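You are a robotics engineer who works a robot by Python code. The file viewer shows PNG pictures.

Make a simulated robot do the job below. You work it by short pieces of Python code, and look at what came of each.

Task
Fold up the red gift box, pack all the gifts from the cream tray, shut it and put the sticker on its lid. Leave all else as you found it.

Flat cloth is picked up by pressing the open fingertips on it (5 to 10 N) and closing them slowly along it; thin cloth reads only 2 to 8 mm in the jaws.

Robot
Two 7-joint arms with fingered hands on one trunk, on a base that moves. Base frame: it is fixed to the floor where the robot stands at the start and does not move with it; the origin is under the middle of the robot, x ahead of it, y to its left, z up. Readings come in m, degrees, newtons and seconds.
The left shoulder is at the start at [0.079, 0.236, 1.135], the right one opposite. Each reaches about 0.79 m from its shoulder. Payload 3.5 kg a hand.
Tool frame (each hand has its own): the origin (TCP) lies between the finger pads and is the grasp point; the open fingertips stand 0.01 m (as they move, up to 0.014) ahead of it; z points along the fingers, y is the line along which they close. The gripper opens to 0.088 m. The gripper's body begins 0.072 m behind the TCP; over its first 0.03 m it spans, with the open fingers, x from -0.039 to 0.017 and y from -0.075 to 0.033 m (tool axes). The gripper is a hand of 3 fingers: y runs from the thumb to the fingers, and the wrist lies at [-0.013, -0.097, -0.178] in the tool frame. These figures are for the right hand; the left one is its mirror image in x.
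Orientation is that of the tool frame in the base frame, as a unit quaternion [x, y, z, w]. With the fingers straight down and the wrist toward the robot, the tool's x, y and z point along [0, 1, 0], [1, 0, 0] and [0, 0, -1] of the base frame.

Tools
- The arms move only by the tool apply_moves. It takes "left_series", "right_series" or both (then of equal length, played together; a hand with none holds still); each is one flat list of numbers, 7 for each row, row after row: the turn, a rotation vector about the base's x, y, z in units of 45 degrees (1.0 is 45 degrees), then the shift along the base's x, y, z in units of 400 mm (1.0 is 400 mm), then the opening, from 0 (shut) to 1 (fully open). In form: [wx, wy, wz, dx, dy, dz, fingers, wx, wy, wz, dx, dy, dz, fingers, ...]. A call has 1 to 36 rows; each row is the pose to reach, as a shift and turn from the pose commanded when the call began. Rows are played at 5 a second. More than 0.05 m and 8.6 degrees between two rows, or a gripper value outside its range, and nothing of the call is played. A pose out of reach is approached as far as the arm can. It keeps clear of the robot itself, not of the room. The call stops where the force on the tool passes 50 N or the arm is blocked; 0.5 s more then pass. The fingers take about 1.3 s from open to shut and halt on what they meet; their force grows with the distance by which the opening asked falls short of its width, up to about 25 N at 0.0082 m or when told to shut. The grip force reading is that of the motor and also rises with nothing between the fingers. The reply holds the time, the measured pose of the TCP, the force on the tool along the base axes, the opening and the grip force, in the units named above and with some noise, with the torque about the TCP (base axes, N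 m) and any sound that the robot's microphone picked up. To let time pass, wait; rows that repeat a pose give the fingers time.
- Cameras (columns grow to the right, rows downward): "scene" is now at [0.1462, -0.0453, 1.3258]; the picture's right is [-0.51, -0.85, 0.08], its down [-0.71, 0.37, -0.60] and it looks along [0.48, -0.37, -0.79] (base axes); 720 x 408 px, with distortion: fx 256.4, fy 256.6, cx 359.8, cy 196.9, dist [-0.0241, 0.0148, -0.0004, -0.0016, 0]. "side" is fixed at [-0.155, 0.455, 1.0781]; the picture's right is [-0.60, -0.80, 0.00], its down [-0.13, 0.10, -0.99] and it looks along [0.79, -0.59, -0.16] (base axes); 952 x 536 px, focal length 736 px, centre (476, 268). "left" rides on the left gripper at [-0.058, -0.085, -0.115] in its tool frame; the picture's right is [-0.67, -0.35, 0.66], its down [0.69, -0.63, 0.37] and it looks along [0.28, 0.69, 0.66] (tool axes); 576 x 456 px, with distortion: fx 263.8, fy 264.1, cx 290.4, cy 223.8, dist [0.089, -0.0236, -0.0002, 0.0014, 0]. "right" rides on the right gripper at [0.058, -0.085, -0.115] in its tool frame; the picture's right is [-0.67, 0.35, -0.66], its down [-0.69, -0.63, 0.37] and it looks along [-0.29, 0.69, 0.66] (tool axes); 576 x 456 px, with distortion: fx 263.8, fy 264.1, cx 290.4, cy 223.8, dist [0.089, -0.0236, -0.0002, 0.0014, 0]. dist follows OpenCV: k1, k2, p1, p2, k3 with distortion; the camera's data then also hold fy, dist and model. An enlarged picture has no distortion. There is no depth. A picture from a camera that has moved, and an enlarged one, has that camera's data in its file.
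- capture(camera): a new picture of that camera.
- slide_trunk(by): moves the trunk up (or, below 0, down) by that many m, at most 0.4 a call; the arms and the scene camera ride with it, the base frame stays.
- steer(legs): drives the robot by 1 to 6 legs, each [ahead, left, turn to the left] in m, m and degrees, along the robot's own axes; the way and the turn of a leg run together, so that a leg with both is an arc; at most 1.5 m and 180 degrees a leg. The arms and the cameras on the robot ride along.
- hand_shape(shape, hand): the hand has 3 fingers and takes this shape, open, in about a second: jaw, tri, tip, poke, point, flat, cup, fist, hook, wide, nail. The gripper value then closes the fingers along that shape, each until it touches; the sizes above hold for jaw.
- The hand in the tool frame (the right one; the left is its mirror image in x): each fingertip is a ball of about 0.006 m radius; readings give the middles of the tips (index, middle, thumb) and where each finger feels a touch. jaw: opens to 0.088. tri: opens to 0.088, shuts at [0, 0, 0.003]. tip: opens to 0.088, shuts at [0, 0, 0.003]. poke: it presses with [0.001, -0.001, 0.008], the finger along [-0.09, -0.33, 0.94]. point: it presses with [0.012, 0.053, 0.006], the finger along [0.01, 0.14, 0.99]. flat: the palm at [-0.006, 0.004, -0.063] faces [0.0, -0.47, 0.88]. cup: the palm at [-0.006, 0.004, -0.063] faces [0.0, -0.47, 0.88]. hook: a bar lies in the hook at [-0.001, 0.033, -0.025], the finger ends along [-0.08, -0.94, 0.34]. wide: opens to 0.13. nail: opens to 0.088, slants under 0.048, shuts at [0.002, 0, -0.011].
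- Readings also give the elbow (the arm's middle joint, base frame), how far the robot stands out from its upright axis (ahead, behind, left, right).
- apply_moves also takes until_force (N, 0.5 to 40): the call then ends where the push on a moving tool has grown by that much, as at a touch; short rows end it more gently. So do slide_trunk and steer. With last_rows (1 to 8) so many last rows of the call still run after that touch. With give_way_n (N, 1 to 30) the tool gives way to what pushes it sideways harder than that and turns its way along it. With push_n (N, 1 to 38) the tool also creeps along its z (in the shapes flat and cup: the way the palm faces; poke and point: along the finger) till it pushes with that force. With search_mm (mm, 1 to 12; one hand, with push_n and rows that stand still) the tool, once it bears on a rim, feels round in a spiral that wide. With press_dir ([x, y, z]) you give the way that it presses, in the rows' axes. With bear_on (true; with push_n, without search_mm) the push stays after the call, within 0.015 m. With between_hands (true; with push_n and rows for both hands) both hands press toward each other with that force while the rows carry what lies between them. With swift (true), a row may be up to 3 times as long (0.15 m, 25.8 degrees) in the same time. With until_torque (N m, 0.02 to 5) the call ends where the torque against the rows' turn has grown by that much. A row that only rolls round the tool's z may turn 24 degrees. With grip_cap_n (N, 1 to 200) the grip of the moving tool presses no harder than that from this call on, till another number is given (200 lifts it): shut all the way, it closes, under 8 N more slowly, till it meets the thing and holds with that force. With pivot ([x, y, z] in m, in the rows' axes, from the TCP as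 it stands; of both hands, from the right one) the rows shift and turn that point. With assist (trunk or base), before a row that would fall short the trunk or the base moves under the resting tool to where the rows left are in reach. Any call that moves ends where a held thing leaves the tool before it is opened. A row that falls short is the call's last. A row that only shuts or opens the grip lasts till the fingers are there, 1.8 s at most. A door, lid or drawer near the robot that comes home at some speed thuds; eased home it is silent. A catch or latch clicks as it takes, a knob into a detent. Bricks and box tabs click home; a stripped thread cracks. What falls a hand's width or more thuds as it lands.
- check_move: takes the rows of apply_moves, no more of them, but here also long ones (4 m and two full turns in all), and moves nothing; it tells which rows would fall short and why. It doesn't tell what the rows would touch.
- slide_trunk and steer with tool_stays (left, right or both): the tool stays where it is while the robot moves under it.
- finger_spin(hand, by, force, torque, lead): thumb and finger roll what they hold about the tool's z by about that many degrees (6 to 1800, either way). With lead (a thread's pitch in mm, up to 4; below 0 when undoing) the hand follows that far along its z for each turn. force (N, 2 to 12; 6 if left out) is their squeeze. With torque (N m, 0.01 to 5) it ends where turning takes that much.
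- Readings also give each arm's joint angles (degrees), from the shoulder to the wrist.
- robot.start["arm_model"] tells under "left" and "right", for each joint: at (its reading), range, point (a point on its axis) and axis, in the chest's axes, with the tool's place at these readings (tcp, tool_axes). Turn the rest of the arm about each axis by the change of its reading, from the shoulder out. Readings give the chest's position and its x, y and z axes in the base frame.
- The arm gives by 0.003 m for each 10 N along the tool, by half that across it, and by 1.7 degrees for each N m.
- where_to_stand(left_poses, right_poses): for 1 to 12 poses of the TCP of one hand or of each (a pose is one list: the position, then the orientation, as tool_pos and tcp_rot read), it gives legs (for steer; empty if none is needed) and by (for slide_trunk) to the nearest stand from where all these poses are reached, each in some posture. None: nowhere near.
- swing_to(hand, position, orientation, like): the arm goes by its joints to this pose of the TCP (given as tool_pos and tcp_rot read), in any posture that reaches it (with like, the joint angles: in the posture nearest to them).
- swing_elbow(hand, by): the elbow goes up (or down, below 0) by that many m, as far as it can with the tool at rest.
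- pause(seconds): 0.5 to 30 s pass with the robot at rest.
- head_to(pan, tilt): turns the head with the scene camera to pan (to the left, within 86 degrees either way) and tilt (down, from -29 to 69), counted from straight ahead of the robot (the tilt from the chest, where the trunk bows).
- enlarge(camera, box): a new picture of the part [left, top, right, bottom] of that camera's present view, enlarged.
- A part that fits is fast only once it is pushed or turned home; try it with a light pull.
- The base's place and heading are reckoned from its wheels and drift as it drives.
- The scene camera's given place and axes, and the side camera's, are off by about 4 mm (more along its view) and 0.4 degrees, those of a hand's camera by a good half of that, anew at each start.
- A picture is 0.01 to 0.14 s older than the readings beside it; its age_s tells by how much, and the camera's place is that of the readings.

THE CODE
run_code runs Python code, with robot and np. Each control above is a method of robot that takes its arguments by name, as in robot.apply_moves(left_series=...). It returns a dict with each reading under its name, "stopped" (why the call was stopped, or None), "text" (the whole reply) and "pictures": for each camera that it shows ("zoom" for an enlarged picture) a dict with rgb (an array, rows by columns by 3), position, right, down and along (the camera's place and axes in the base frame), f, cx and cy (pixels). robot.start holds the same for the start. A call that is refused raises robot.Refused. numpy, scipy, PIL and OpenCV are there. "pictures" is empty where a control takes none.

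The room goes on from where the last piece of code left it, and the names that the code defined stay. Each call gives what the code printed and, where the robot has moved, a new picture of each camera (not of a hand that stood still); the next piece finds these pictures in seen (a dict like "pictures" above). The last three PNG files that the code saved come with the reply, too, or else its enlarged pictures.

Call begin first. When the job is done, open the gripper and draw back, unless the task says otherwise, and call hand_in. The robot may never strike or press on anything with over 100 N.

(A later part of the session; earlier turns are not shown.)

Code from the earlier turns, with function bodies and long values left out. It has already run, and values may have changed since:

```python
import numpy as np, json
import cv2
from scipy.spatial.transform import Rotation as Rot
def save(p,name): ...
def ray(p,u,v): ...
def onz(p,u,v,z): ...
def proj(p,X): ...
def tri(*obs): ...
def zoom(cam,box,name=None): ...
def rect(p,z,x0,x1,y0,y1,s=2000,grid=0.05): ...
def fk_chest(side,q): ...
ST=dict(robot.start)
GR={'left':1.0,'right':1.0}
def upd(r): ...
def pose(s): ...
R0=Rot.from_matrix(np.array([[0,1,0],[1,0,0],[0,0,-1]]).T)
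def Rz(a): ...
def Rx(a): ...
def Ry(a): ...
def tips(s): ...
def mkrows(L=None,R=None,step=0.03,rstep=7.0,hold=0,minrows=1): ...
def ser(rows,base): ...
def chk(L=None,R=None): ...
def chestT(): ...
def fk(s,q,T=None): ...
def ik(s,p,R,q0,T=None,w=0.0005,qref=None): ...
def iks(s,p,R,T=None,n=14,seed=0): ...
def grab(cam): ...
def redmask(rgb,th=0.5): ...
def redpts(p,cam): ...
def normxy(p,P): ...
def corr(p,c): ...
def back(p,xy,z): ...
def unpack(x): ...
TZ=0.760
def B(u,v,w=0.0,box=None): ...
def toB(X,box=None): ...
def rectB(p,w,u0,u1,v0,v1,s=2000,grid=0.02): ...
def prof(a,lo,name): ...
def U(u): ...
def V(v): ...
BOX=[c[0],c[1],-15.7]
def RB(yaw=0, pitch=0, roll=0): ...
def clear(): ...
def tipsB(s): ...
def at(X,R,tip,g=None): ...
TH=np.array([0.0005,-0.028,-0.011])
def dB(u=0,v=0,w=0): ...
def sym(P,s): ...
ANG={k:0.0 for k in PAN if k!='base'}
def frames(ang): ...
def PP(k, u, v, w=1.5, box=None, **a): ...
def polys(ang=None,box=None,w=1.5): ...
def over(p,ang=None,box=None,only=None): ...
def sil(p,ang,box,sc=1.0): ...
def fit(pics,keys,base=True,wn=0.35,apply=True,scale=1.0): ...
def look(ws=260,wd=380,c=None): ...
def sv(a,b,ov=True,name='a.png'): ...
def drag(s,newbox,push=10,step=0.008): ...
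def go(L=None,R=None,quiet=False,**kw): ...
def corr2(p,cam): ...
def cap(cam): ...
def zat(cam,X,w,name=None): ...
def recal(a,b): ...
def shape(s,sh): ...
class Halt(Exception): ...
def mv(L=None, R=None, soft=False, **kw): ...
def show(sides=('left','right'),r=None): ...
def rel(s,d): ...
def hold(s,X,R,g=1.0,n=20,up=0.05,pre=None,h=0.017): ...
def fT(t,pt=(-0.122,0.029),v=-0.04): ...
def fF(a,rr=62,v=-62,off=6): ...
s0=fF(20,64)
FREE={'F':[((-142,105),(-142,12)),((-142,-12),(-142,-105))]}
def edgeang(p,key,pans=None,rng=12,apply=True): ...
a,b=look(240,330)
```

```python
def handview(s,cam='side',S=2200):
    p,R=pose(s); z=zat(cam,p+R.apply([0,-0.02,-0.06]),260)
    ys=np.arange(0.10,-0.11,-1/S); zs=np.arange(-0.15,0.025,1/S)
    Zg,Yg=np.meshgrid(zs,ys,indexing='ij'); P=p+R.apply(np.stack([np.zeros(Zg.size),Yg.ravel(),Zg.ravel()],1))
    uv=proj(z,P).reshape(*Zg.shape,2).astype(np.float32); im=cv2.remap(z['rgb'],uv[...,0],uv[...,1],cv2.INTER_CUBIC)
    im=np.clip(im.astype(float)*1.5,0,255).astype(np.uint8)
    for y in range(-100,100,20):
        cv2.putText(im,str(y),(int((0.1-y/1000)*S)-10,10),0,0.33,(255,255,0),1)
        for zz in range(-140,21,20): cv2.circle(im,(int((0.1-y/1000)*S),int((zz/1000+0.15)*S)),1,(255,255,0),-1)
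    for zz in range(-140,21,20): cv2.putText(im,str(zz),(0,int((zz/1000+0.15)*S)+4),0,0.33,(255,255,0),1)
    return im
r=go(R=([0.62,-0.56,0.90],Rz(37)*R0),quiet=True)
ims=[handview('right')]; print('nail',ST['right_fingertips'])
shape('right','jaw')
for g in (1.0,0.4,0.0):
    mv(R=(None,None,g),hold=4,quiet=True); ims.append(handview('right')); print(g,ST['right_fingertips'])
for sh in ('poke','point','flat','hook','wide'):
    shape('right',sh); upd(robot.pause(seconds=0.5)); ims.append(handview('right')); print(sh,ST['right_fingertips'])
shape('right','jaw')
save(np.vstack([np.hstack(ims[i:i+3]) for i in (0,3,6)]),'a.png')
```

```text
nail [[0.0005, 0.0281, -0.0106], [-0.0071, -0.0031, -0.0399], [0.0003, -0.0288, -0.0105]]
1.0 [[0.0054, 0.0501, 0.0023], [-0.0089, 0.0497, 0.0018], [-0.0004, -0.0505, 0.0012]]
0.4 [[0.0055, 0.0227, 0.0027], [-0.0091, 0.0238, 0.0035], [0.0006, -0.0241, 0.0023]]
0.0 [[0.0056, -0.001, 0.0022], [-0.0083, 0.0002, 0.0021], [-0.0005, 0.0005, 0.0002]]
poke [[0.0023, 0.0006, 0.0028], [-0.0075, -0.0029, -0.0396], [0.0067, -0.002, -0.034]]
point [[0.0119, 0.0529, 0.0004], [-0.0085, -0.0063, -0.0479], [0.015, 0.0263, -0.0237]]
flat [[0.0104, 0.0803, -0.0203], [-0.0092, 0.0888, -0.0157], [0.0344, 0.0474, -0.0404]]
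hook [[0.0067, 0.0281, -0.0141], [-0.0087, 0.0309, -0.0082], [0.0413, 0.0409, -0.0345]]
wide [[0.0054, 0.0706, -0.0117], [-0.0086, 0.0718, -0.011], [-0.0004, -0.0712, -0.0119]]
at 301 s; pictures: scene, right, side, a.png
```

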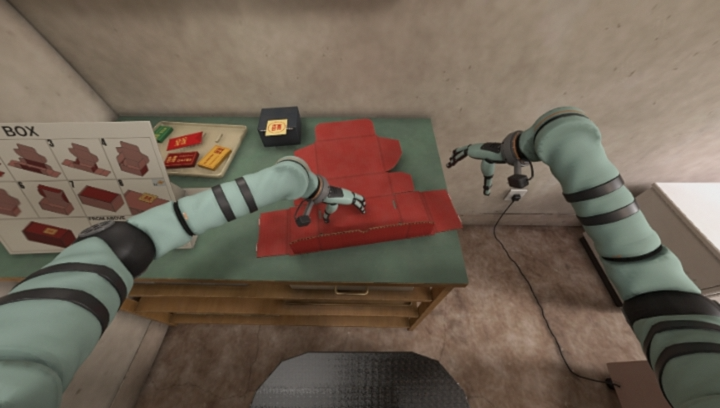

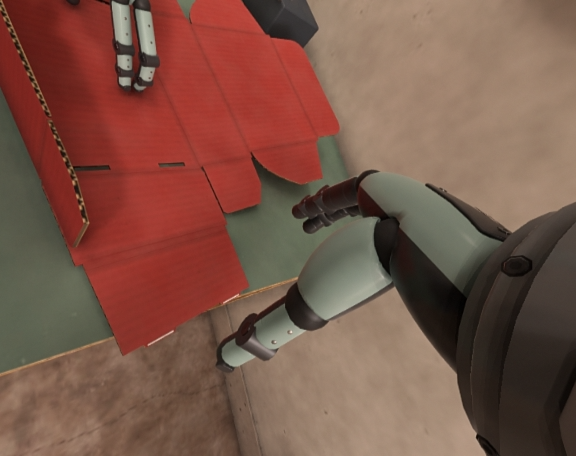

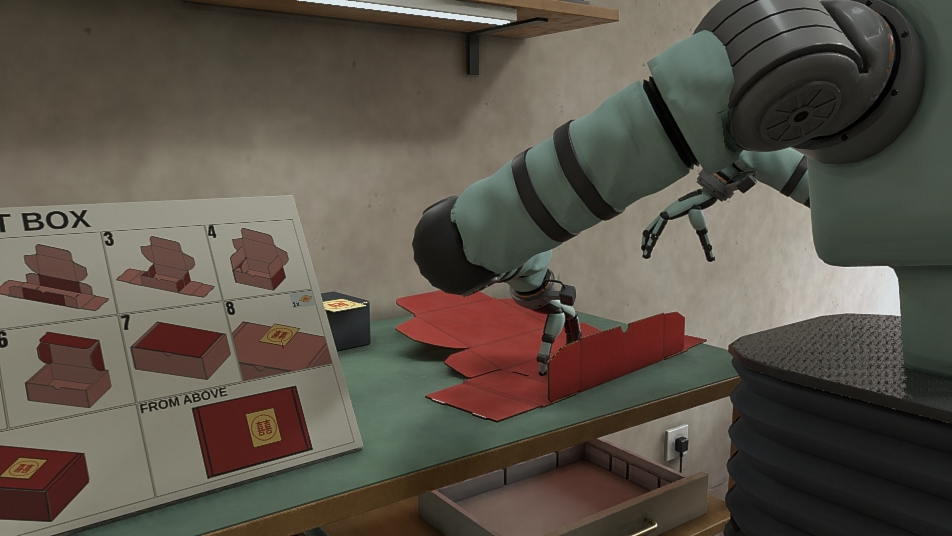

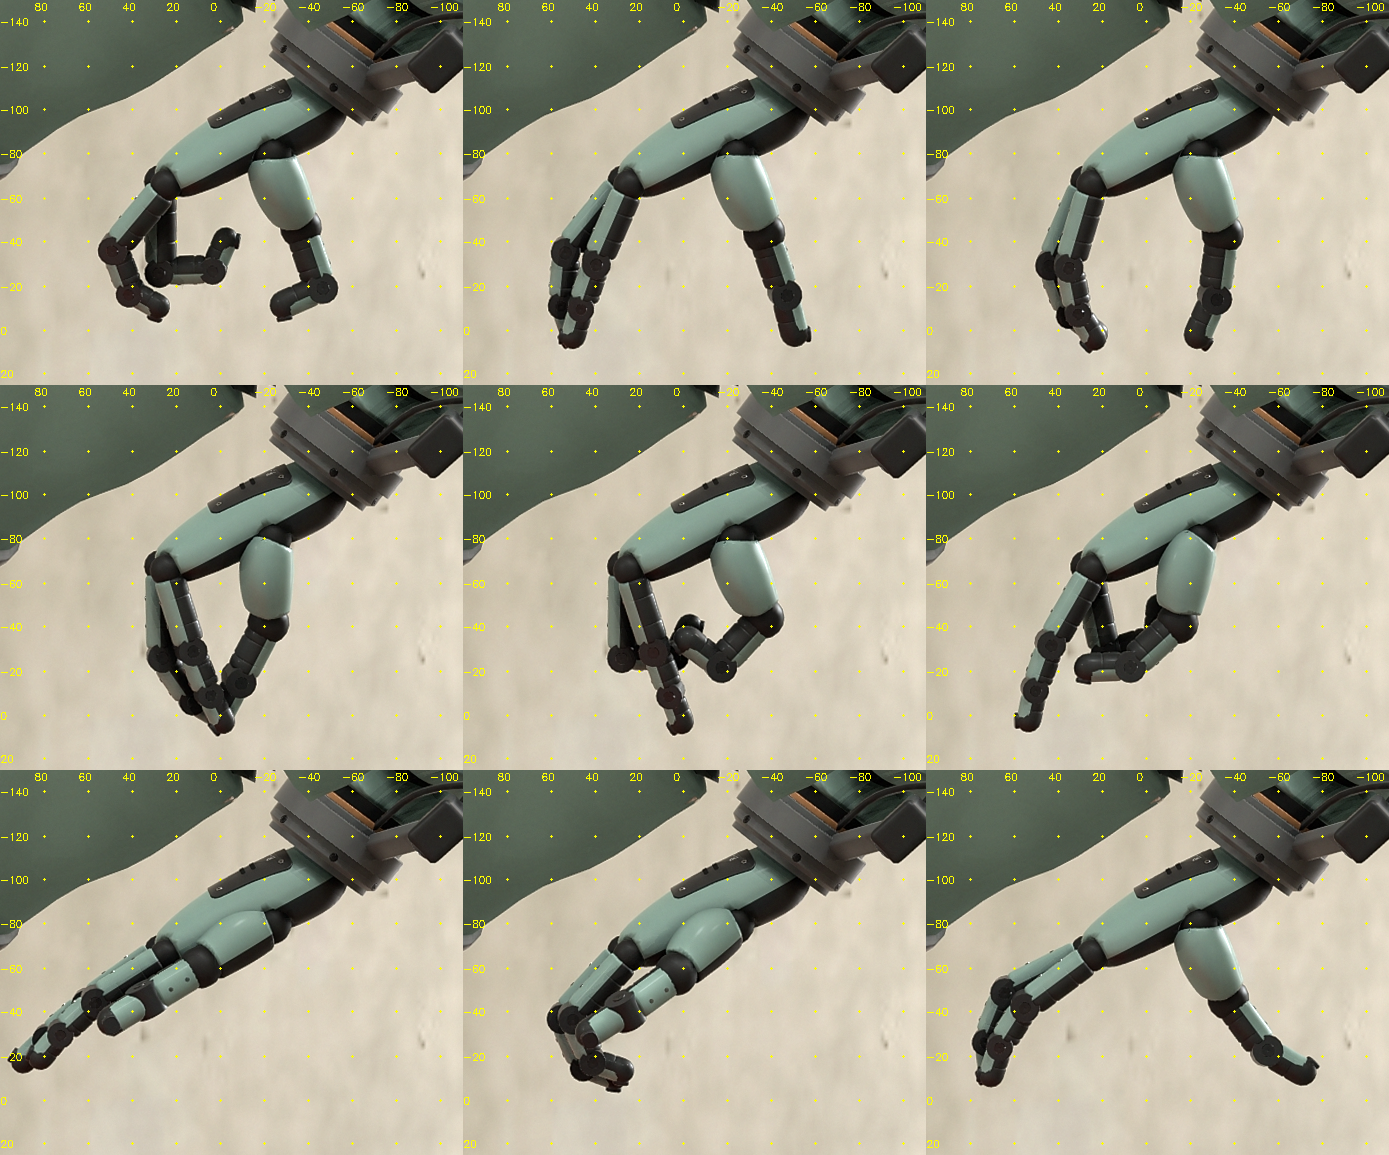

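```python
HS={ # index(PIP,DIP,tip), middle, thumb(MCP,IP,tip) in mm, right hand
'jaw1':([(7,39,-29),(6,46,-9),(5,50,2)],[(-12,54,-35),(-10,56,-11),(-9,50,2)],[(2,-37,-43),(1,-48,-16),(0,-50,1)]),
'jaw4':([(7,35,-28),(6,30,-7),(5,23,3)],[(-12,44,-29),(-10,36,-7),(-9,24,3)],[(2,-35,-44),(1,-32,-14),(0,-24,2)]),
'jaw0':([(7,14,-29),(6,9,-9),(5,6,2)],[(-12,29,-26),(-10,17,-5),(-9,6,2)],[(2,-24,-41),(1,-14,-14),(0,-7,1)]),
'nail':([(5,49,-36),(2,42,-16),(0,28,-11)],[(-12,28,-26),(-9,3,-27),(-7,-3,-40)],[(2,-38,-46),(1,-47,-18),(0,-29,-10.5)]),
'poke':([(6,12,-28),(4,5,-8),(2,1,3)],[(-12,28,-26),(-9,3,-27),(-7,-3,-40)],[(5,-37,-44),(7,-18,-21),(7,-2,-34)]),
'point':([(11,44,-32),(12,50,-11),(12,53,0)],[(-12,17,-28),(-9,-5,-33),(-8,-6,-48)],[(10,-15,-41),(14,7,-21),(15,26,-24)]),
'flat':([(10,58,-45),(10,72,-30),(10,80,-20)],[(-11,62,-46),(-10,80,-28),(-9,89,-16)],[(27,4,-63),(33,31,-50),(34,47,-40)]),
'hook':([(9,50,-38),(8,42,-18),(7,28,-14)],[(-11,55,-37),(-10,45,-13),(-9,31,-8)],[(29,1,-60),(37,25,-45),(41,41,-34)]),
'wide':([(8,55,-42),(6,67,-24),(5,71,-12)],[(-12,63,-50),(-10,72,-26),(-9,72,-11)],[(2,-38,-45),(1,-55,-23),(0,-71,-12)])}
def hand(side,sh,g=1.0):
    if sh=='jaw':
        a,b,f=('jaw0','jaw4',g/0.4) if g<0.4 else ('jaw4','jaw1',(g-0.4)/0.6); I,M,T=np.array(HS[a])*(1-f)+np.array(HS[b])*f
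    else: I,M,T=np.array(HS[sh],float)
    S=[];N=[]
    def seg(n,a,b,r,k=5,r2=None):
        for t in np.linspace(0,1,k): S.append([*(np.array(a)*(1-t)+np.array(b)*t),r+((r2 or r)-r)*t]); N.append(n)
    for n,F_,m in (('idx',I,(9,25,-66)),('mid',M,(-14,27,-68))):
        seg(n+'P',m,F_[0],7,7); seg(n+'M',F_[0],F_[1],6.7); seg(n+'D',F_[1],(F_[1]+F_[2])/2,6,2); seg(n+'T',F_[2],F_[2],6,1)
    seg('thC',(5,-24,-76),T[0],13,6,10); seg('thM',T[0],T[1],7); seg('thD',T[1],(T[1]+T[2])/2,6.5,2); seg('thT',T[2],T[2],6,1)
    for x in (7,-4,-14): seg('palm',(x,18,-72),(x-4,-45,-102),10,8,13)
    ax=np.array([0,0.6,0.8]); e1=np.array([1.,0,0]); e2=np.cross(ax,e1)
    for off in (0,-22,-45):
        for t in np.arange(0,6.28,0.52): c=np.array([-13,-55,-123])+ax*off+27*(np.cos(t)*e1+np.sin(t)*e2); seg('ring',c,c,11,1)
    seg('wrist',(-13,-97,-178),(-13,-97,-178),44,1); seg('cam',(62,-93,-122),(62,-93,-122),19,1); seg('cam',(20,-68,-114),(55,-88,-120),8,4)
    S=np.array(S)/1000
    if side=='left': S[:,0]*=-1
    return S,np.array(N)
def pdist(P,poly):
    n=np.cross(poly[1]-poly[0],poly[2]-poly[0]); n/=np.linalg.norm(n); e1=(poly[1]-poly[0]); e1/=np.linalg.norm(e1); e2=np.cross(n,e1)
    q=np.c_[(poly-poly[0])@e1,(poly-poly[0])@e2].astype(np.float32)*1000; X=np.c_[(P-poly[0])@e1,(P-poly[0])@e2]*1000
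    d2=np.array([max(0,-cv2.pointPolygonTest(q,(float(a),float(b)),True)) for a,b in X])/1000
    return np.hypot(d2,(P-poly[0])@n)-0.0015
def hworld(side,sh,wp):
    S,N=hand(side,sh,wp[2] if len(wp)>2 and wp[2] is not None else GR[side]); return wp[0]+wp[1].apply(S[:,:3]),S[:,3],N
def clr(side,sh,wp,ang=None,th=6,other=None):
    P,rad,N=hworld(side,sh,wp); o=[]
    for k,poly in polys({**ANG,**(ang or {})}).items():
        d=(pdist(P,poly)-rad)*1000; i=np.argmin(d)
        if d[i]<th:
            parts={}
            for j in np.argsort(d):
                if d[j]<th and len(parts)<3: parts.setdefault(N[j],int(round(d[j])))
            o.append(k+':'+','.join('%s%+d'%x for x in parts.items()))
    ont=(P[:,0]>0.43-rad)&(P[:,1]>-0.56-rad); d=(P[:,2]-rad-TZ)*1000
    if ont.any() and d[ont].min()<th: i=np.argmin(np.where(ont,d,999)); o.append('TABLE:%s%+d'%(N[i],d[i]))
    if other is not None:
        P2,r2,N2=hworld('left' if side=='right' else 'right',*other); D=(np.linalg.norm(P[:,None]-P2[None],axis=2)-rad[:,None]-r2[None])*1000
        if D.min()<20: i,j=np.unravel_index(D.argmin(),D.shape); o.append('HAND:%s-%s%+d'%(N[i],N2[j],D.min()))
    return ' '.join(o)
def cur(s): return (ST[s+'_shape'],(*pose(s),GR[s]))
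def track(side,wps,q0=None):
    q=np.array(ST[side+'_joint angles'] if q0 is None else q0,float); out=[]
    for w in wps:
        q,e=ik(side,w[0],w[1],q,w=0.003); out.append((q.round().astype(int).tolist(),round(e,3)))
    return out
def Rflat(d,n):
    d=np.array(d,float); d/=np.linalg.norm(d); n=np.array(n,float); n-=d*(n@d); n/=np.linalg.norm(n)
    dt=np.array([0,0.882,0.471]); nt=np.array([0,-0.471,0.882])
    return Rz(BOX[2])*Rot.from_matrix(np.c_[np.cross(d,n),d,n]@np.c_[[1,0,0],dt,nt].T)
FT=np.array([-0.009,0.089,-0.016])
def fK(K,rr,v,phi,dip,lead,off=6):
    d=np.array([-np.sin(np.radians(lead)),np.cos(np.radians(lead)),-np.tan(np.radians(dip))]); n=[-np.sin(np.radians(phi)),0,np.cos(np.radians(phi))]
    return at(PP('K',69+rr,v,-off,K=K),Rflat(d,n),FT,1.0)
plan=[(13,150,-185,35,18,-25,18),(13,150,-135,35,18,-25,18),(25,140,-115,40,12,-20,8),(40,110,-95,50,10,-10,7),(55,80,-80,60,10,0,6),(70,60,-75,72,12,8,6),(90,56,-75,88,15,12,6),(110,56,-75,100,18,10,6),(128,56,-75,110,20,5,6)]
W=[fK(*x) for x in plan]
for x,w in zip(plan,W): print(x[0],clr('right','flat',w,{'K':x[0]}))
for q,e,m in iks('right',*W[0][:2],n=8): print(q.round(),e.round(2),round(m),[t[1] for t in track('right',W,q)])
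```

```text
13 
13 WR:idxM-1,idxD+0,idxT+1
25 WR:idxP-7,idxM-7,idxT-7
40 lid:idxT+0,midT+1,midD+4 WR:idxP-6,idxT-5,idxD-4
55 K:midT+3,midD+6 lid:idxT-3,idxD-1,midT+0 WR:thM-8,thD-8,thT-7
70 K:midT+0,idxT+3,midD+4 lid:idxT-1,idxD+2,idxM+4 WR:thT+3,thC+3,thD+3
90 K:midT+0,idxT+3,midD+4 lid:idxT+2,idxD+6
110 K:midT+0,midD+5,idxT+6 lid:idxT+5
128 K:midT+0,midD+5
at 301 s; pictures: none, as the robot has not moved
```

```python
q=np.array([30,20,-30,3,0,0,0.]); p,R,pts=fk('right',q); print('max wrist',np.linalg.norm(p+R@[-0.013,-0.097,-0.178]-pts[1]), 'shoulder',pts[1])
B0=list(BOX); pc0,Rc0=chestT()
plan=[(13,135,-175,35,18,-25,14),(13,135,-135,35,18,-25,14),(25,125,-115,40,12,-20,8),(40,100,-95,50,10,-10,7),(55,75,-80,60,10,0,6),(70,60,-75,72,12,8,6),(90,56,-75,88,15,12,6),(110,56,-75,100,18,10,6),(128,56,-75,110,20,5,6)]
for bx,dT in (([0.56,-0.30,-10],[0.03,0,0]),([0.56,-0.28,-20],[0.03,0,0]),([0.55,-0.30,-5],[0.035,0,-0.06])):
    BOX[:]=bx; W=[fK(*x) for x in plan]; T=(pc0+dT,Rc0); print(bx,dT)
    for q,e,m in iks('right',*W[1][:2],T=T,n=8)[:5]:
        qq=q; es=[]
        for w in W: qq,er=ik('right',w[0],w[1],qq,T,w=0.003); es.append(round(er,2))
        print('  ',q.round(),e.round(2),round(m),es,qq.round())
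BOX[:]=B0
```

```text
max wrist 0.5881507720991445 shoulder [ 0.1596 -0.5479  1.1372]
[0.56, -0.3, -10] [0.03, 0, 0]
   [  37.   31.  -19.   48.  -65.   83. -169.] [ 0.36 -0.67  0.92] 3 [np.float64(0.02), np.float64(0.0), np.float64(0.09), np.float64(0.34), np.float64(0.62), np.float64(0.91), np.float64(1.13), np.float64(1.1), np.float64(0.97)] [  46.   62.  -56.  109.  -90.   55. -169.]
   [  37.   31.  -19.   48.  -65.   83. -169.] [ 0.36 -0.67  0.92] 3 [np.float64(0.02), np.float64(0.0), np.float64(0.09), np.float64(0.34), np.float64(0.62), np.float64(0.91), np.float64(1.13), np.float64(1.1), np.float64(0.97)] [  46.   62.  -56.  109.  -90.   55. -169.]
   [  64.   45. -106.   48.   22.   85.  156.] [ 0.43 -0.7   1.02] 16 [np.float64(0.0), np.float64(0.0), np.float64(0.0), np.float64(0.0), np.float64(0.0), np.float64(0.0), np.float64(0.0), np.float64(0.0), np.float64(0.0)] [  79.   54. -110.   79.  -21.   70.  115.]
   [  48.    1.   65.   48.  103. -131.   87.] [ 0.39 -0.55  0.91] 24 [np.float64(0.0), np.float64(0.0), np.float64(0.0), np.float64(0.0), np.float64(0.0), np.float64(0.0), np.float64(0.0), np.float64(0.0), np.float64(0.0)] [  32.    9.   11.   78.  145. -161.   65.]
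   [  37.   31.  -19.   48.  -65.   83. -169.] [ 0.36 -0.67  0.92] 3 [np.float64(0.02), np.float64(0.0), np.float64(0.09), np.float64(0.34), np.float64(0.62), np.float64(0.91), np.float64(1.13), np.float64(1.1), np.float64(0.97)] [  46.   62.  -56.  109.  -90.   55. -169.]
[0.56, -0.28, -20] [0.03, 0, 0]
   [  21.   34.  -18.   72.  -56.   60. -159.] [ 0.28 -0.7   0.89] 13 [np.float64(0.0), np.float64(0.0), np.float64(0.0), np.float64(0.1), np.float64(0.36), np.float64(0.61), np.float64(0.79), np.float64(0.74), np.float64(0.59)] [  39.   59.  -51.  111.  -90.   52. -169.]
   [  23.   37.  -24.   72.  -46.   57. -163.] [ 0.29 -0.71  0.9 ] 9 [np.float64(0.0), np.float64(0.0), np.float64(0.0), np.float64(0.1), np.float64(0.36), np.float64(0.61), np.float64(0.79), np.float64(0.74), np.float64(0.59)] [  39.   59.  -51.  111.  -90.   52. -169.]
   [ 47.  56. -80.  73.  21.  59. 156.] [ 0.36 -0.76  1.  ] 16 [np.float64(0.0), np.float64(0.0), np.float64(0.0), np.float64(0.0), np.float64(0.0), np.float64(0.0), np.float64(0.0), np.float64(0.0), np.float64(0.0)] [ 65.  61. -90.  94. -30.  50. 135.]
   [  35.   -9.   56.   73.  108. -121.   90.] [ 0.33 -0.51  0.87] 14 [np.float64(0.0), np.float64(0.0), np.float64(0.0), np.float64(0.0), np.float64(0.0), np.float64(0.0), np.float64(0.0), np.float64(0.0), np.float64(0.0)] [  24.   -2.   17.   93.  135. -161.   70.]
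   [  26.   42.  -33.   72.  -33.   54. -169.] [ 0.3  -0.73  0.92] 3 [np.float64(0.0), np.float64(0.0), np.float64(0.0), np.float64(0.1), np.float64(0.36), np.float64(0.61), np.float64(0.79), np.float64(0.74), np.float64(0.59)] [  39.   59.  -51.  111.  -90.   52. -169.]
[0.55, -0.3, -5] [0.035, 0, -0.06]
   [  39.   38.  -26.   59.  -58.   79. -160.] [ 0.37 -0.7   0.88] 12 [np.float64(0.0), np.float64(0.0), np.float64(0.0), np.float64(0.18), np.float64(0.48), np.float64(0.8), np.float64(1.07), np.float64(1.09), np.float64(0.99)] [  46.   62.  -46.  112.  -90.   67. -169.]
   [  42.   42.  -37.   59.  -45.   75. -164.] [ 0.38 -0.71  0.9 ] 8 [np.float64(0.0), np.float64(0.0), np.float64(0.0), np.float64(0.18), np.float64(0.48), np.float64(0.8), np.float64(1.07), np.float64(1.09), np.float64(0.99)] [  46.   62.  -46.  112.  -90.   67. -169.]
   [  73.   51. -110.   59.   22.   83.  159.] [ 0.45 -0.71  1.01] 13 [np.float64(0.0), np.float64(0.0), np.float64(0.0), np.float64(0.0), np.float64(0.0), np.float64(0.0), np.float64(0.0), np.float64(0.0), np.float64(0.0)] [  86.   59. -108.   85.  -27.   75.  119.]
   [  46.    1.   50.   59.  116. -132.  101.] [ 0.39 -0.55  0.85] 24 [np.float64(0.0), np.float64(0.0), np.float64(0.0), np.float64(0.0), np.float64(0.0), np.float64(0.19), np.float64(0.2), np.float64(0.0), np.float64(0.0)] [  36.   23.   -5.   83.  150. -143.   59.]
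   [  39.   38.  -27.   59.  -56.   78. -160.] [ 0.37 -0.7   0.88] 12 [np.float64(0.0), np.float64(0.0), np.float64(0.0), np.float64(0.18), np.float64(0.48), np.float64(0.8), np.float64(1.07), np.float64(1.09), np.float64(0.99)] [  46.   62.  -46.  112.  -90.   67. -169.]
at 301 s; pictures: none, as the robot has not moved
```

```python
w=(B(-0.069,-0.05,0.052),RB(0),0.45)
print(clr('right','jaw',w,other=cur('left')))
r=go(R=[(B(-0.069,-0.10,0.12),RB(0),0.45),(B(-0.069,-0.05,0.10),RB(0),0.45)],quiet=True)
r=mv(R=w,step=0.01,until_force=4,hold=1,quiet=True)
r=mv(R=(None,None,0.0),hold=3,grip_cap_n=15)
r=mv(L=[rel('left',[0,0,0.10]),(pose('left')[0]+[-0.02,0.10,0.13],Rz(-50)*R0)],step=0.02)
def slide(s,newbox,step=0.008,**kw):
    p,R=pose(s); loc=toB(p); W=[]
    for f in np.linspace(0,1,7)[1:]:
        bx=list(np.array(BOX)*(1-f)+np.array(newbox)*f); W.append((B(*loc,box=bx),Rz(bx[2]-BOX[2])*R))
    r=mv(**{s[0].upper():W},step=step,rstep=2.5,hold=1,quiet=True,until_force=8,**kw); BOX[:]=newbox; show([s],r)
slide('right',[0.565,-0.28,-20])
a,b=look(280,440); fit([a,b],['K']); sv(a,b)
```

```text
> right_touch: [[0.0063, -0.0007, 0.0046], [-0.0104, -0.0016, 0.0025], [0.0, -0.0043, 0.002]]
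R tips [[-66, -46, 47], [-67, -63, 49], [-76, -52, 48]] F [ 0.5 -0.4  0. ] op 0.0001 gf 15.0 q [35, 25, -44, 119, 46, -112, 88] 
L tips [[32, 97, 130], [45, 104, 128], [-15, 185, 133]] F [ 0.8 -0.7  1.1] op 0.0801 gf 0.0 q [60, 64, -55, 115, 86, -64, 32] clr 0.18
  > right_touch: [[0.0048, -0.0023, 0.0031], [-0.0097, 0.0005, 0.0033], [-0.0007, -0.0032, 0.0024]]
R tips [[-66, -44, 49], [-64, -58, 48], [-77, -49, 50]] F [0.  0.9 1.6] op 0.0001 gf 15.1 q [26, -4, -47, 112, 30, -145, 119] 
box [  0.5605  -0.2668 -12.    ] {'K': np.float64(16.0)}
at 319 s; pictures: scene, right, left, side, a.png
```

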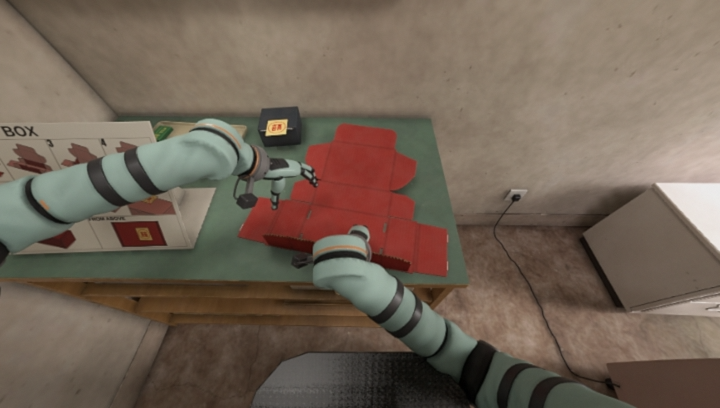

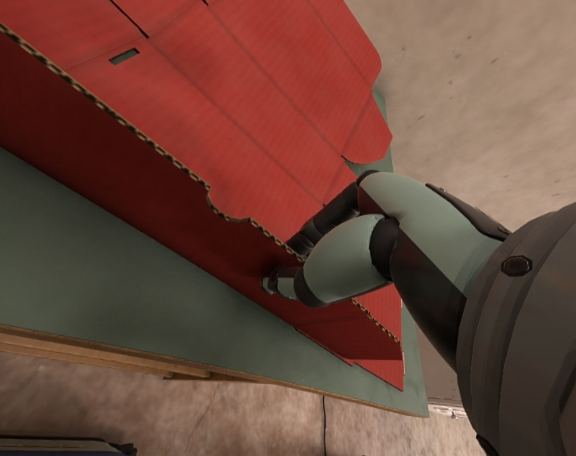

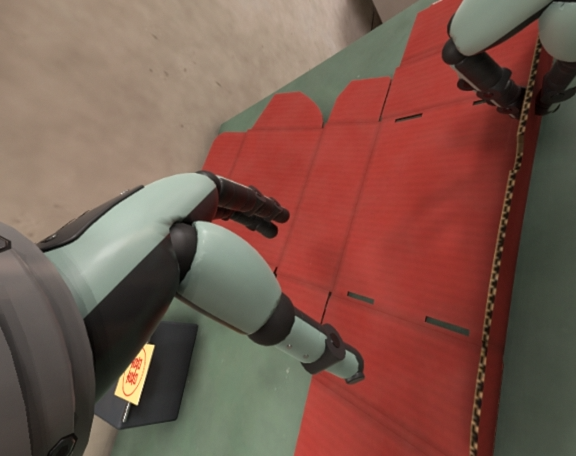

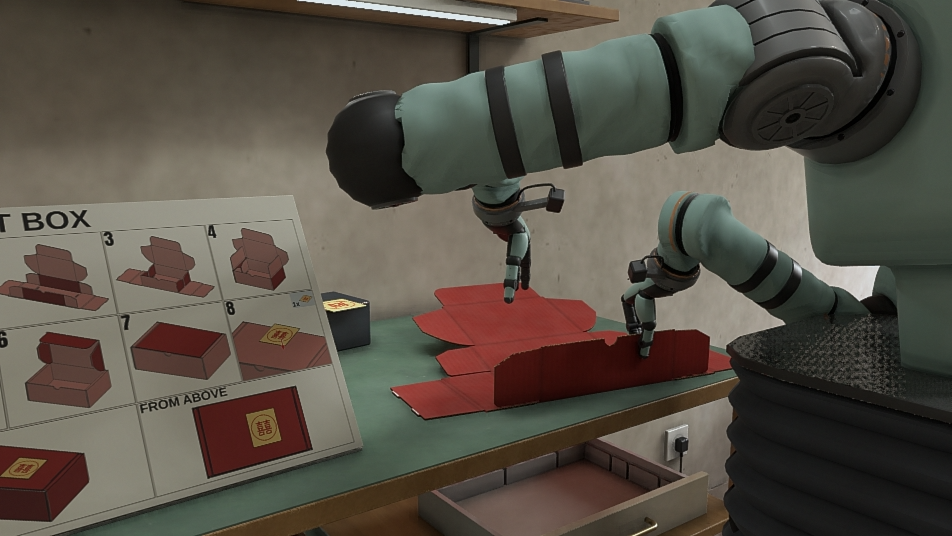

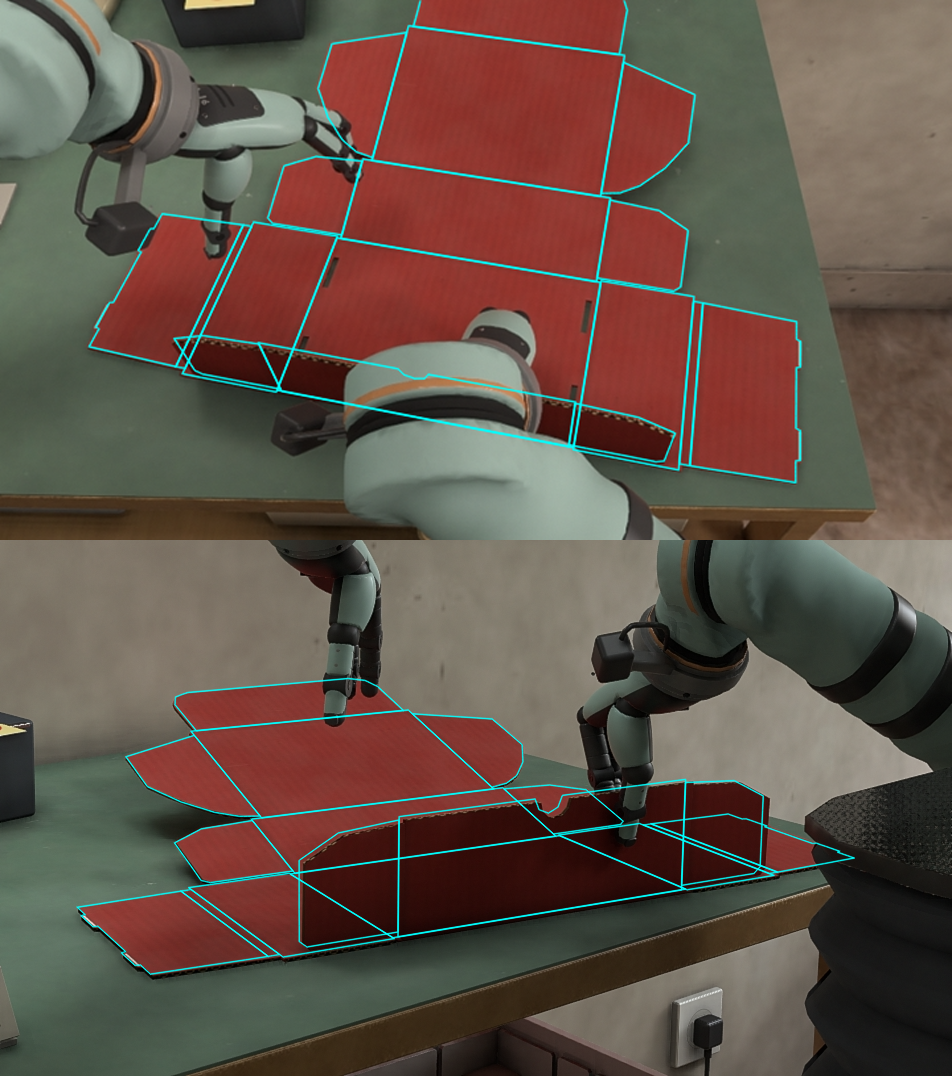

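```python
slide('right',[0.563,-0.272,-19])
r=mv(R=(None,None,0.5),hold=2,grip_cap_n=200,quiet=True)
r=mv(R=[rel('right',[0,0,0.07]),([0.56,-0.55,0.92],Rz(20)*R0)],quiet=True)
r=upd(robot.steer(legs=[[0.03,0.0,0]])); print(ST['robot x, y, heading'])
a,b=look(280,440); fit([a,b],['K']); recal(a,b); edgeang(a,'F',['F','FL','FR'])
w=(B(-0.026,0.03,0.012),RB(-75),1.0); print(clr('left','jaw',w)); chk(L=w)
hold('left',B(-0.026,0.03),RB(-75),n=22,up=0.11)
plan=[(15,135,-180,35,18,-20,16),(15,135,-135,35,18,-20,16),(25,125,-115,40,12,-15,8),(40,100,-95,50,10,-8,7),(55,75,-80,60,10,0,6),(70,60,-75,72,12,8,6),(90,56,-75,88,15,12,6),(110,56,-75,100,18,10,6),(128,56,-75,110,20,5,6)]
W=[fK(*x) for x in plan]
for x,w,t in zip(plan,W,track('right',W,[47,56,-80,73,21,59,156])): print(x[0],t,clr('right','flat',w,{'K':x[0]},other=cur('left')))
sv(a,b)
```

```text
> right_touch: [[0.0078, -0.0019, 0.0027], [-0.0125, -0.0004, 0.0029], [0.0004, -0.0039, 0.0032]]
R tips [[-67, -47, 48], [-68, -65, 48], [-78, -52, 50]] F [-0.   0.4  0.2] op 0.0001 gf 15.3 q [28, -5, -48, 109, 37, -156, 134] 
  > right hand out of reach, approached as far as the arm can: row 2 (row 2: the arm would meet the robot's body; short by 0.022 m and 0.0 degrees)
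L tips [[26, 74, 129], [34, 86, 127], [-57, 129, 132]] F [0.6 0.  1.1] op 0.0801 gf 0.0 q [60, 64, -55, 115, 86, -64, 32] clr 0.18
R tips [[-41, -51, 74], [-43, -66, 74], [-97, -48, 74]] F [-0.1  0.8 -0.9] op 0.044 gf 0.1 q [27, -9, -46, 111, 39, -162, 134] 
Traceback (most recent call last):
  File "code43", line 4, in <module>
    r=mv(R=[rel('right',[0,0,0.07]),([0.56,-0.55,0.92],Rz(20)*R0)],quiet=True)
  File "code29", line 9, in mv
    raise Halt(r.get('stopped') or 'out of reach')
Halt: out of reach
at 326 s; pictures: scene, right, side
```

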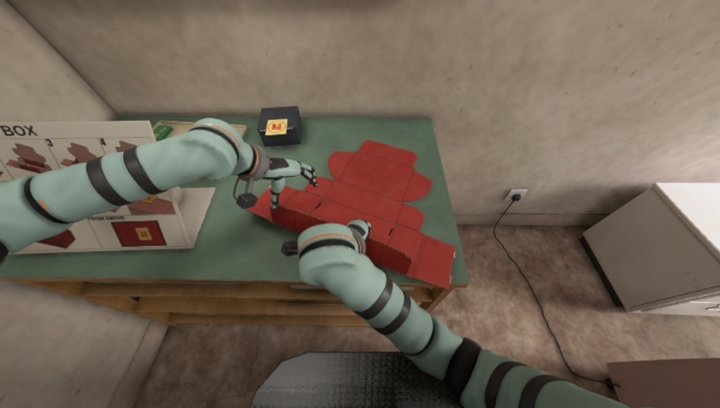

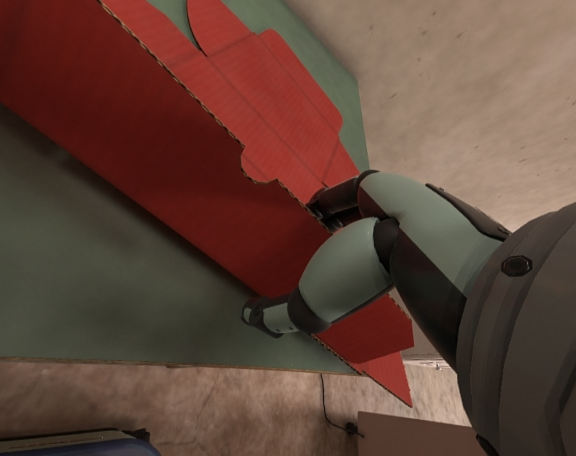

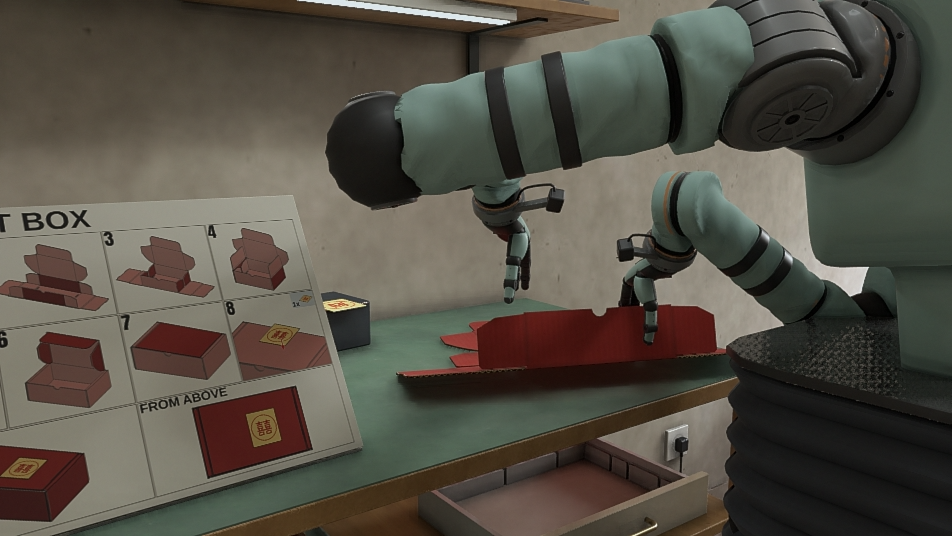

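```python
r=upd(robot.swing_elbow(hand='right',by=0.14)); show(['right'],r)
r=mv(R=[rel('right',[0.0,0,0.07]),([0.56,-0.55,0.92],Rz(20)*R0)])
r=upd(robot.steer(legs=[[0.03,0.0,0]])); print(ST['robot x, y, heading'])
w=(B(-0.024,0.03,0.012),RB(-75),1.0); chk(L=w)
r=go(L=[(B(-0.01,0.03,0.14),RB(-75),1.0),(B(-0.012,0.03,0.05),RB(-75),1.0)],quiet=True)
r=mv(L=[(B(-0.022,0.03,0.02),RB(-75),1.0)],step=0.006,until_force=8,quiet=True)
r=mv(L=(None,),minrows=8,push_n=22,bear_on=True)
a,b=look(280,440); fit([a,b],['K']); recal(a,b); edgeang(a,'F',['F','FL','FR'])
plan=[(15,135,-180,35,18,-20,16),(15,135,-135,35,18,-20,16),(25,125,-115,40,12,-15,8),(40,100,-95,50,10,-8,7),(55,75,-80,60,10,0,6),(70,60,-75,72,12,8,6),(90,56,-75,88,15,12,6),(110,56,-75,100,18,10,6),(128,56,-75,110,20,5,6)]
W=[fK(*x) for x in plan]
for x,w,t in zip(plan,W,track('right',W,[47,56,-80,73,21,59,156])): print(x[0],t,clr('right','flat',w,{'K':x[0]},other=cur('left')))
sv(a,b)
```

```text
> right hand out of reach, approached as far as the arm can: row 1
R tips [[-41, -51, 74], [-43, -66, 73], [-97, -48, 74]] F [-0.4 -0.8 -0.7] op 0.044 gf 0.0 q [27, -9, -46, 111, 39, -162, 135] 
  > right hand out of reach, approached as far as the arm can: row 1 (row 1: the arm would meet the robot's body; short by 0.023 m and 0.0 degrees)
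R tips [[-41, -51, 74], [-43, -66, 73], [-97, -48, 74]] F [-1.5 -0.1  0.1] op 0.044 gf 0.0 q [27, -9, -46, 111, 39, -162, 135] 
Traceback (most recent call last):
  File "code44", line 3, in <module>
    r=mv(R=[rel('right',[0.0,0,0.07]),([0.56,-0.55,0.92],Rz(20)*R0)])
  File "code29", line 9, in mv
    raise Halt(r.get('stopped') or 'out of reach')
Halt: out of reach
at 329 s; pictures: scene, side
```

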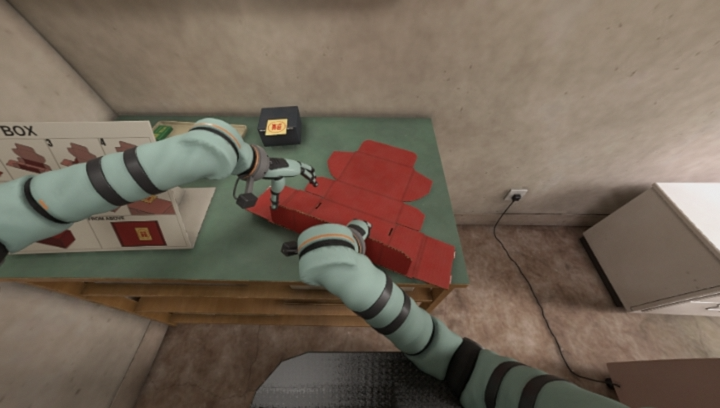

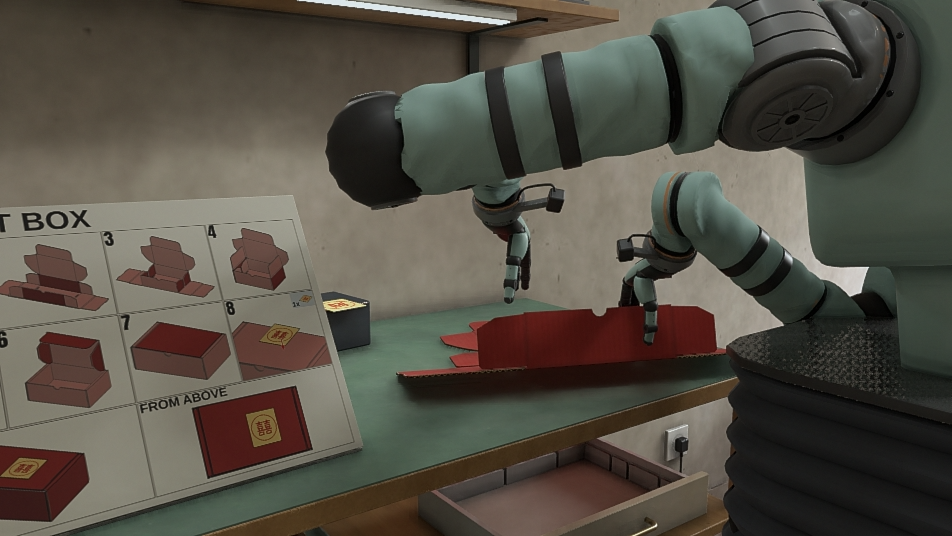

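```python
r=upd(robot.slide_trunk(by=0.05)); show(r=r)
p,R=pose('right')
chk(R=[(p+[0,-0.06,0.01],Rz(10)*Ry(-15)*R),([0.56,-0.55,0.93],Rz(20)*Ry(-15)*R0)])
```

```text
L tips [[28, 73, 176], [36, 85, 174], [-54, 128, 179]] F [ 0.3 -0.1  0.5] op 0.0801 gf 0.1 q [60, 62, -58, 110, 87, -62, 29] clr 0.20
R tips [[-39, -53, 123], [-41, -68, 122], [-95, -50, 123]] F [0.2 0.3 0.8] op 0.044 gf 0.1 q [29, -5, -47, 108, 48, -164, 142] 
every row is in reach
right fingertips at the last pose, as now bent (base frame): [[0.583, -0.535, 0.935], [0.588, -0.549, 0.935], [0.533, -0.559, 0.921]]
at 332 s; pictures: scene, right, left, side
```

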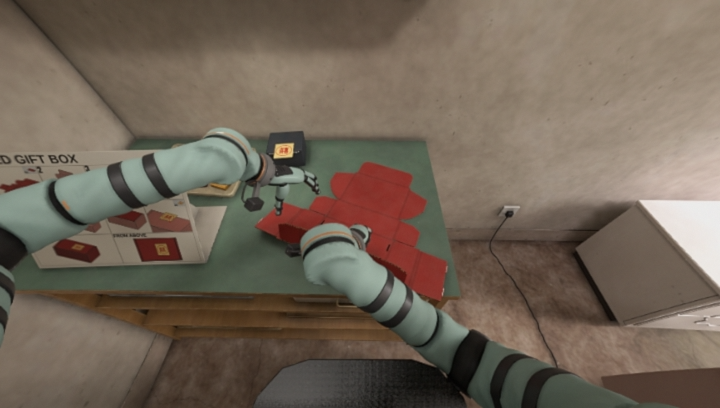

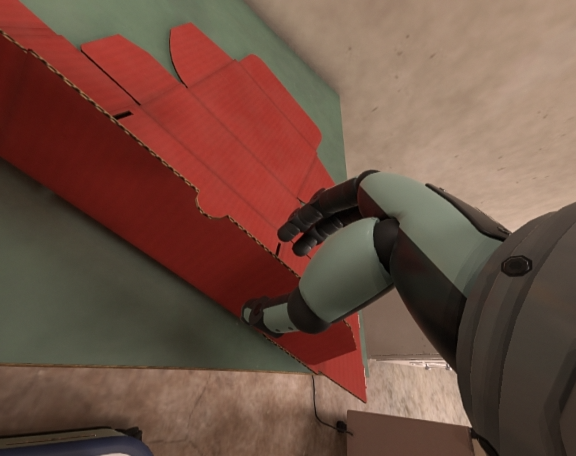

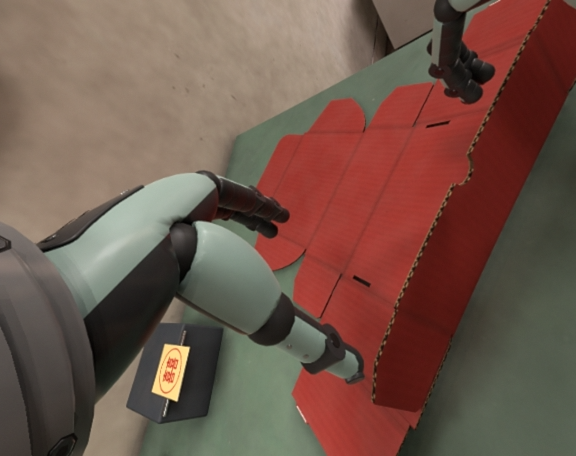

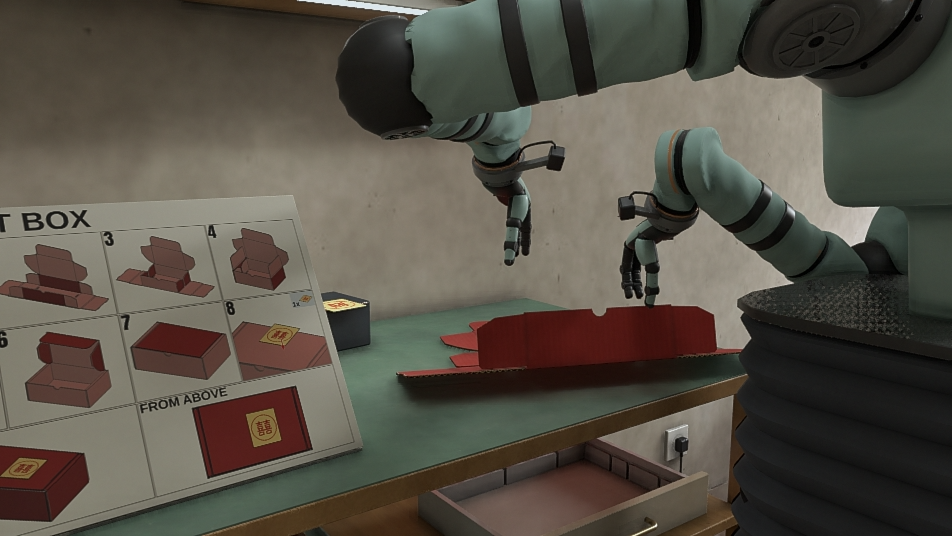

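```python
r=mv(R=[(p+[0,-0.06,0.025],Rz(10)*Ry(-15)*R),([0.56,-0.55,0.98],Rz(20)*Ry(-15)*R0)])
r=upd(robot.slide_trunk(by=-0.04))
r=upd(robot.steer(legs=[[0.03,0.0,0]])); print(ST['robot x, y, heading'])
w=(B(-0.024,0.03,0.012),RB(-75),1.0); chk(L=w)
r=go(L=[(B(-0.008,0.03,0.14),RB(-75),1.0),(B(-0.008,0.03,0.05),RB(-75),1.0)],quiet=True)
r=mv(L=[(B(-0.02,0.03,0.02),RB(-75),1.0)],step=0.006,until_force=8,quiet=True)
r=mv(L=(None,),minrows=8,push_n=22,bear_on=True)
a,b=look(280,440); fit([a,b],['K']); recal(a,b); edgeang(a,'F',['F','FL','FR'])
plan=[(15,135,-180,35,18,-20,16),(15,135,-135,35,18,-20,16),(25,125,-115,40,12,-15,8),(40,100,-95,50,10,-8,7),(55,75,-80,60,10,0,6),(70,60,-75,72,12,8,6),(90,56,-75,88,15,12,6),(110,56,-75,100,18,10,6),(128,56,-75,110,20,5,6)]
W=[fK(*x) for x in plan]
for x,w,t in zip(plan,W,track('right',W,[47,56,-80,73,21,59,156])): print(x[0],t,clr('right','flat',w,{'K':x[0]},other=cur('left')))
sv(a,b)
```

```text
R tips [[103, -243, 227], [113, -255, 227], [65, -281, 213]] F [ 0.2 -1.   0.7] op 0.044 gf 0.0 q [42, 84, -48, 132, 51, -52, 72] 
[0.1302, -0.3091, -0.5]
every row is in reach
left fingertips at the last pose, as now bent (base frame): [[0.54, -0.285, 0.77], [0.554, -0.286, 0.768], [0.552, -0.185, 0.771]]
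  > left_touch: [-, [0.0082, 0.052, 0.009], [-0.0007, -0.0509, 0.0053]]
L tips [[-12, -20, 10], [1, -16, 9], [-34, 79, 8]] F [-3.5  4.4 24.3] op 0.0805 gf 0.0 q [51, 46, -61, 97, 103, -61, -30] clr 0.14
box [  0.5625  -0.2802 -23.2   ] {'K': np.float64(14.8)}
box [  0.5619  -0.2792 -23.45  ] {}
box [  0.5644  -0.2795 -23.45  ] {}
F edge angle 89.0 score 15.1
15 ([45, 59, -82, 69, 15, 70, 155], np.float64(0.0)) 
15 ([47, 55, -81, 69, 18, 64, 156], np.float64(0.0)) WR:idxM-2,idxD-1,idxT-1
25 ([48, 53, -81, 68, 11, 72, 152], np.float64(0.0)) WR:idxT-6,idxM-6,idxP-6
40 ([51, 53, -82, 70, 2, 74, 146], np.float64(0.0)) lid:idxT-1,midT+1,midD+4 WR:idxT-5,idxP-4,idxD-4
55 ([54, 51, -85, 69, -7, 78, 141], np.float64(0.0)) K:midT+0,midD+3,midM+5 lid:idxT-3,idxD-1,midT+0 WR:thM-8,thD-8,thT-7
70 ([59, 49, -89, 66, -18, 83, 136], np.float64(0.0)) K:midT+0,idxT+3,midD+4 lid:idxT-1,idxD+2,idxM+4 WR:thT+3,thC+3,thD+3
90 ([62, 52, -90, 72, -25, 78, 132], np.float64(0.0)) K:midT+0,idxT+3,midD+4 lid:idxT+2,idxD+6
110 ([63, 57, -90, 84, -26, 62, 133], np.float64(0.0)) K:midT+0,midD+5,idxT+6 lid:idxT+5
128 ([62, 61, -91, 95, -27, 45, 135], np.float64(0.0)) K:midT+0,midD+5
at 348 s; pictures: scene, right, left, side, a.png
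```

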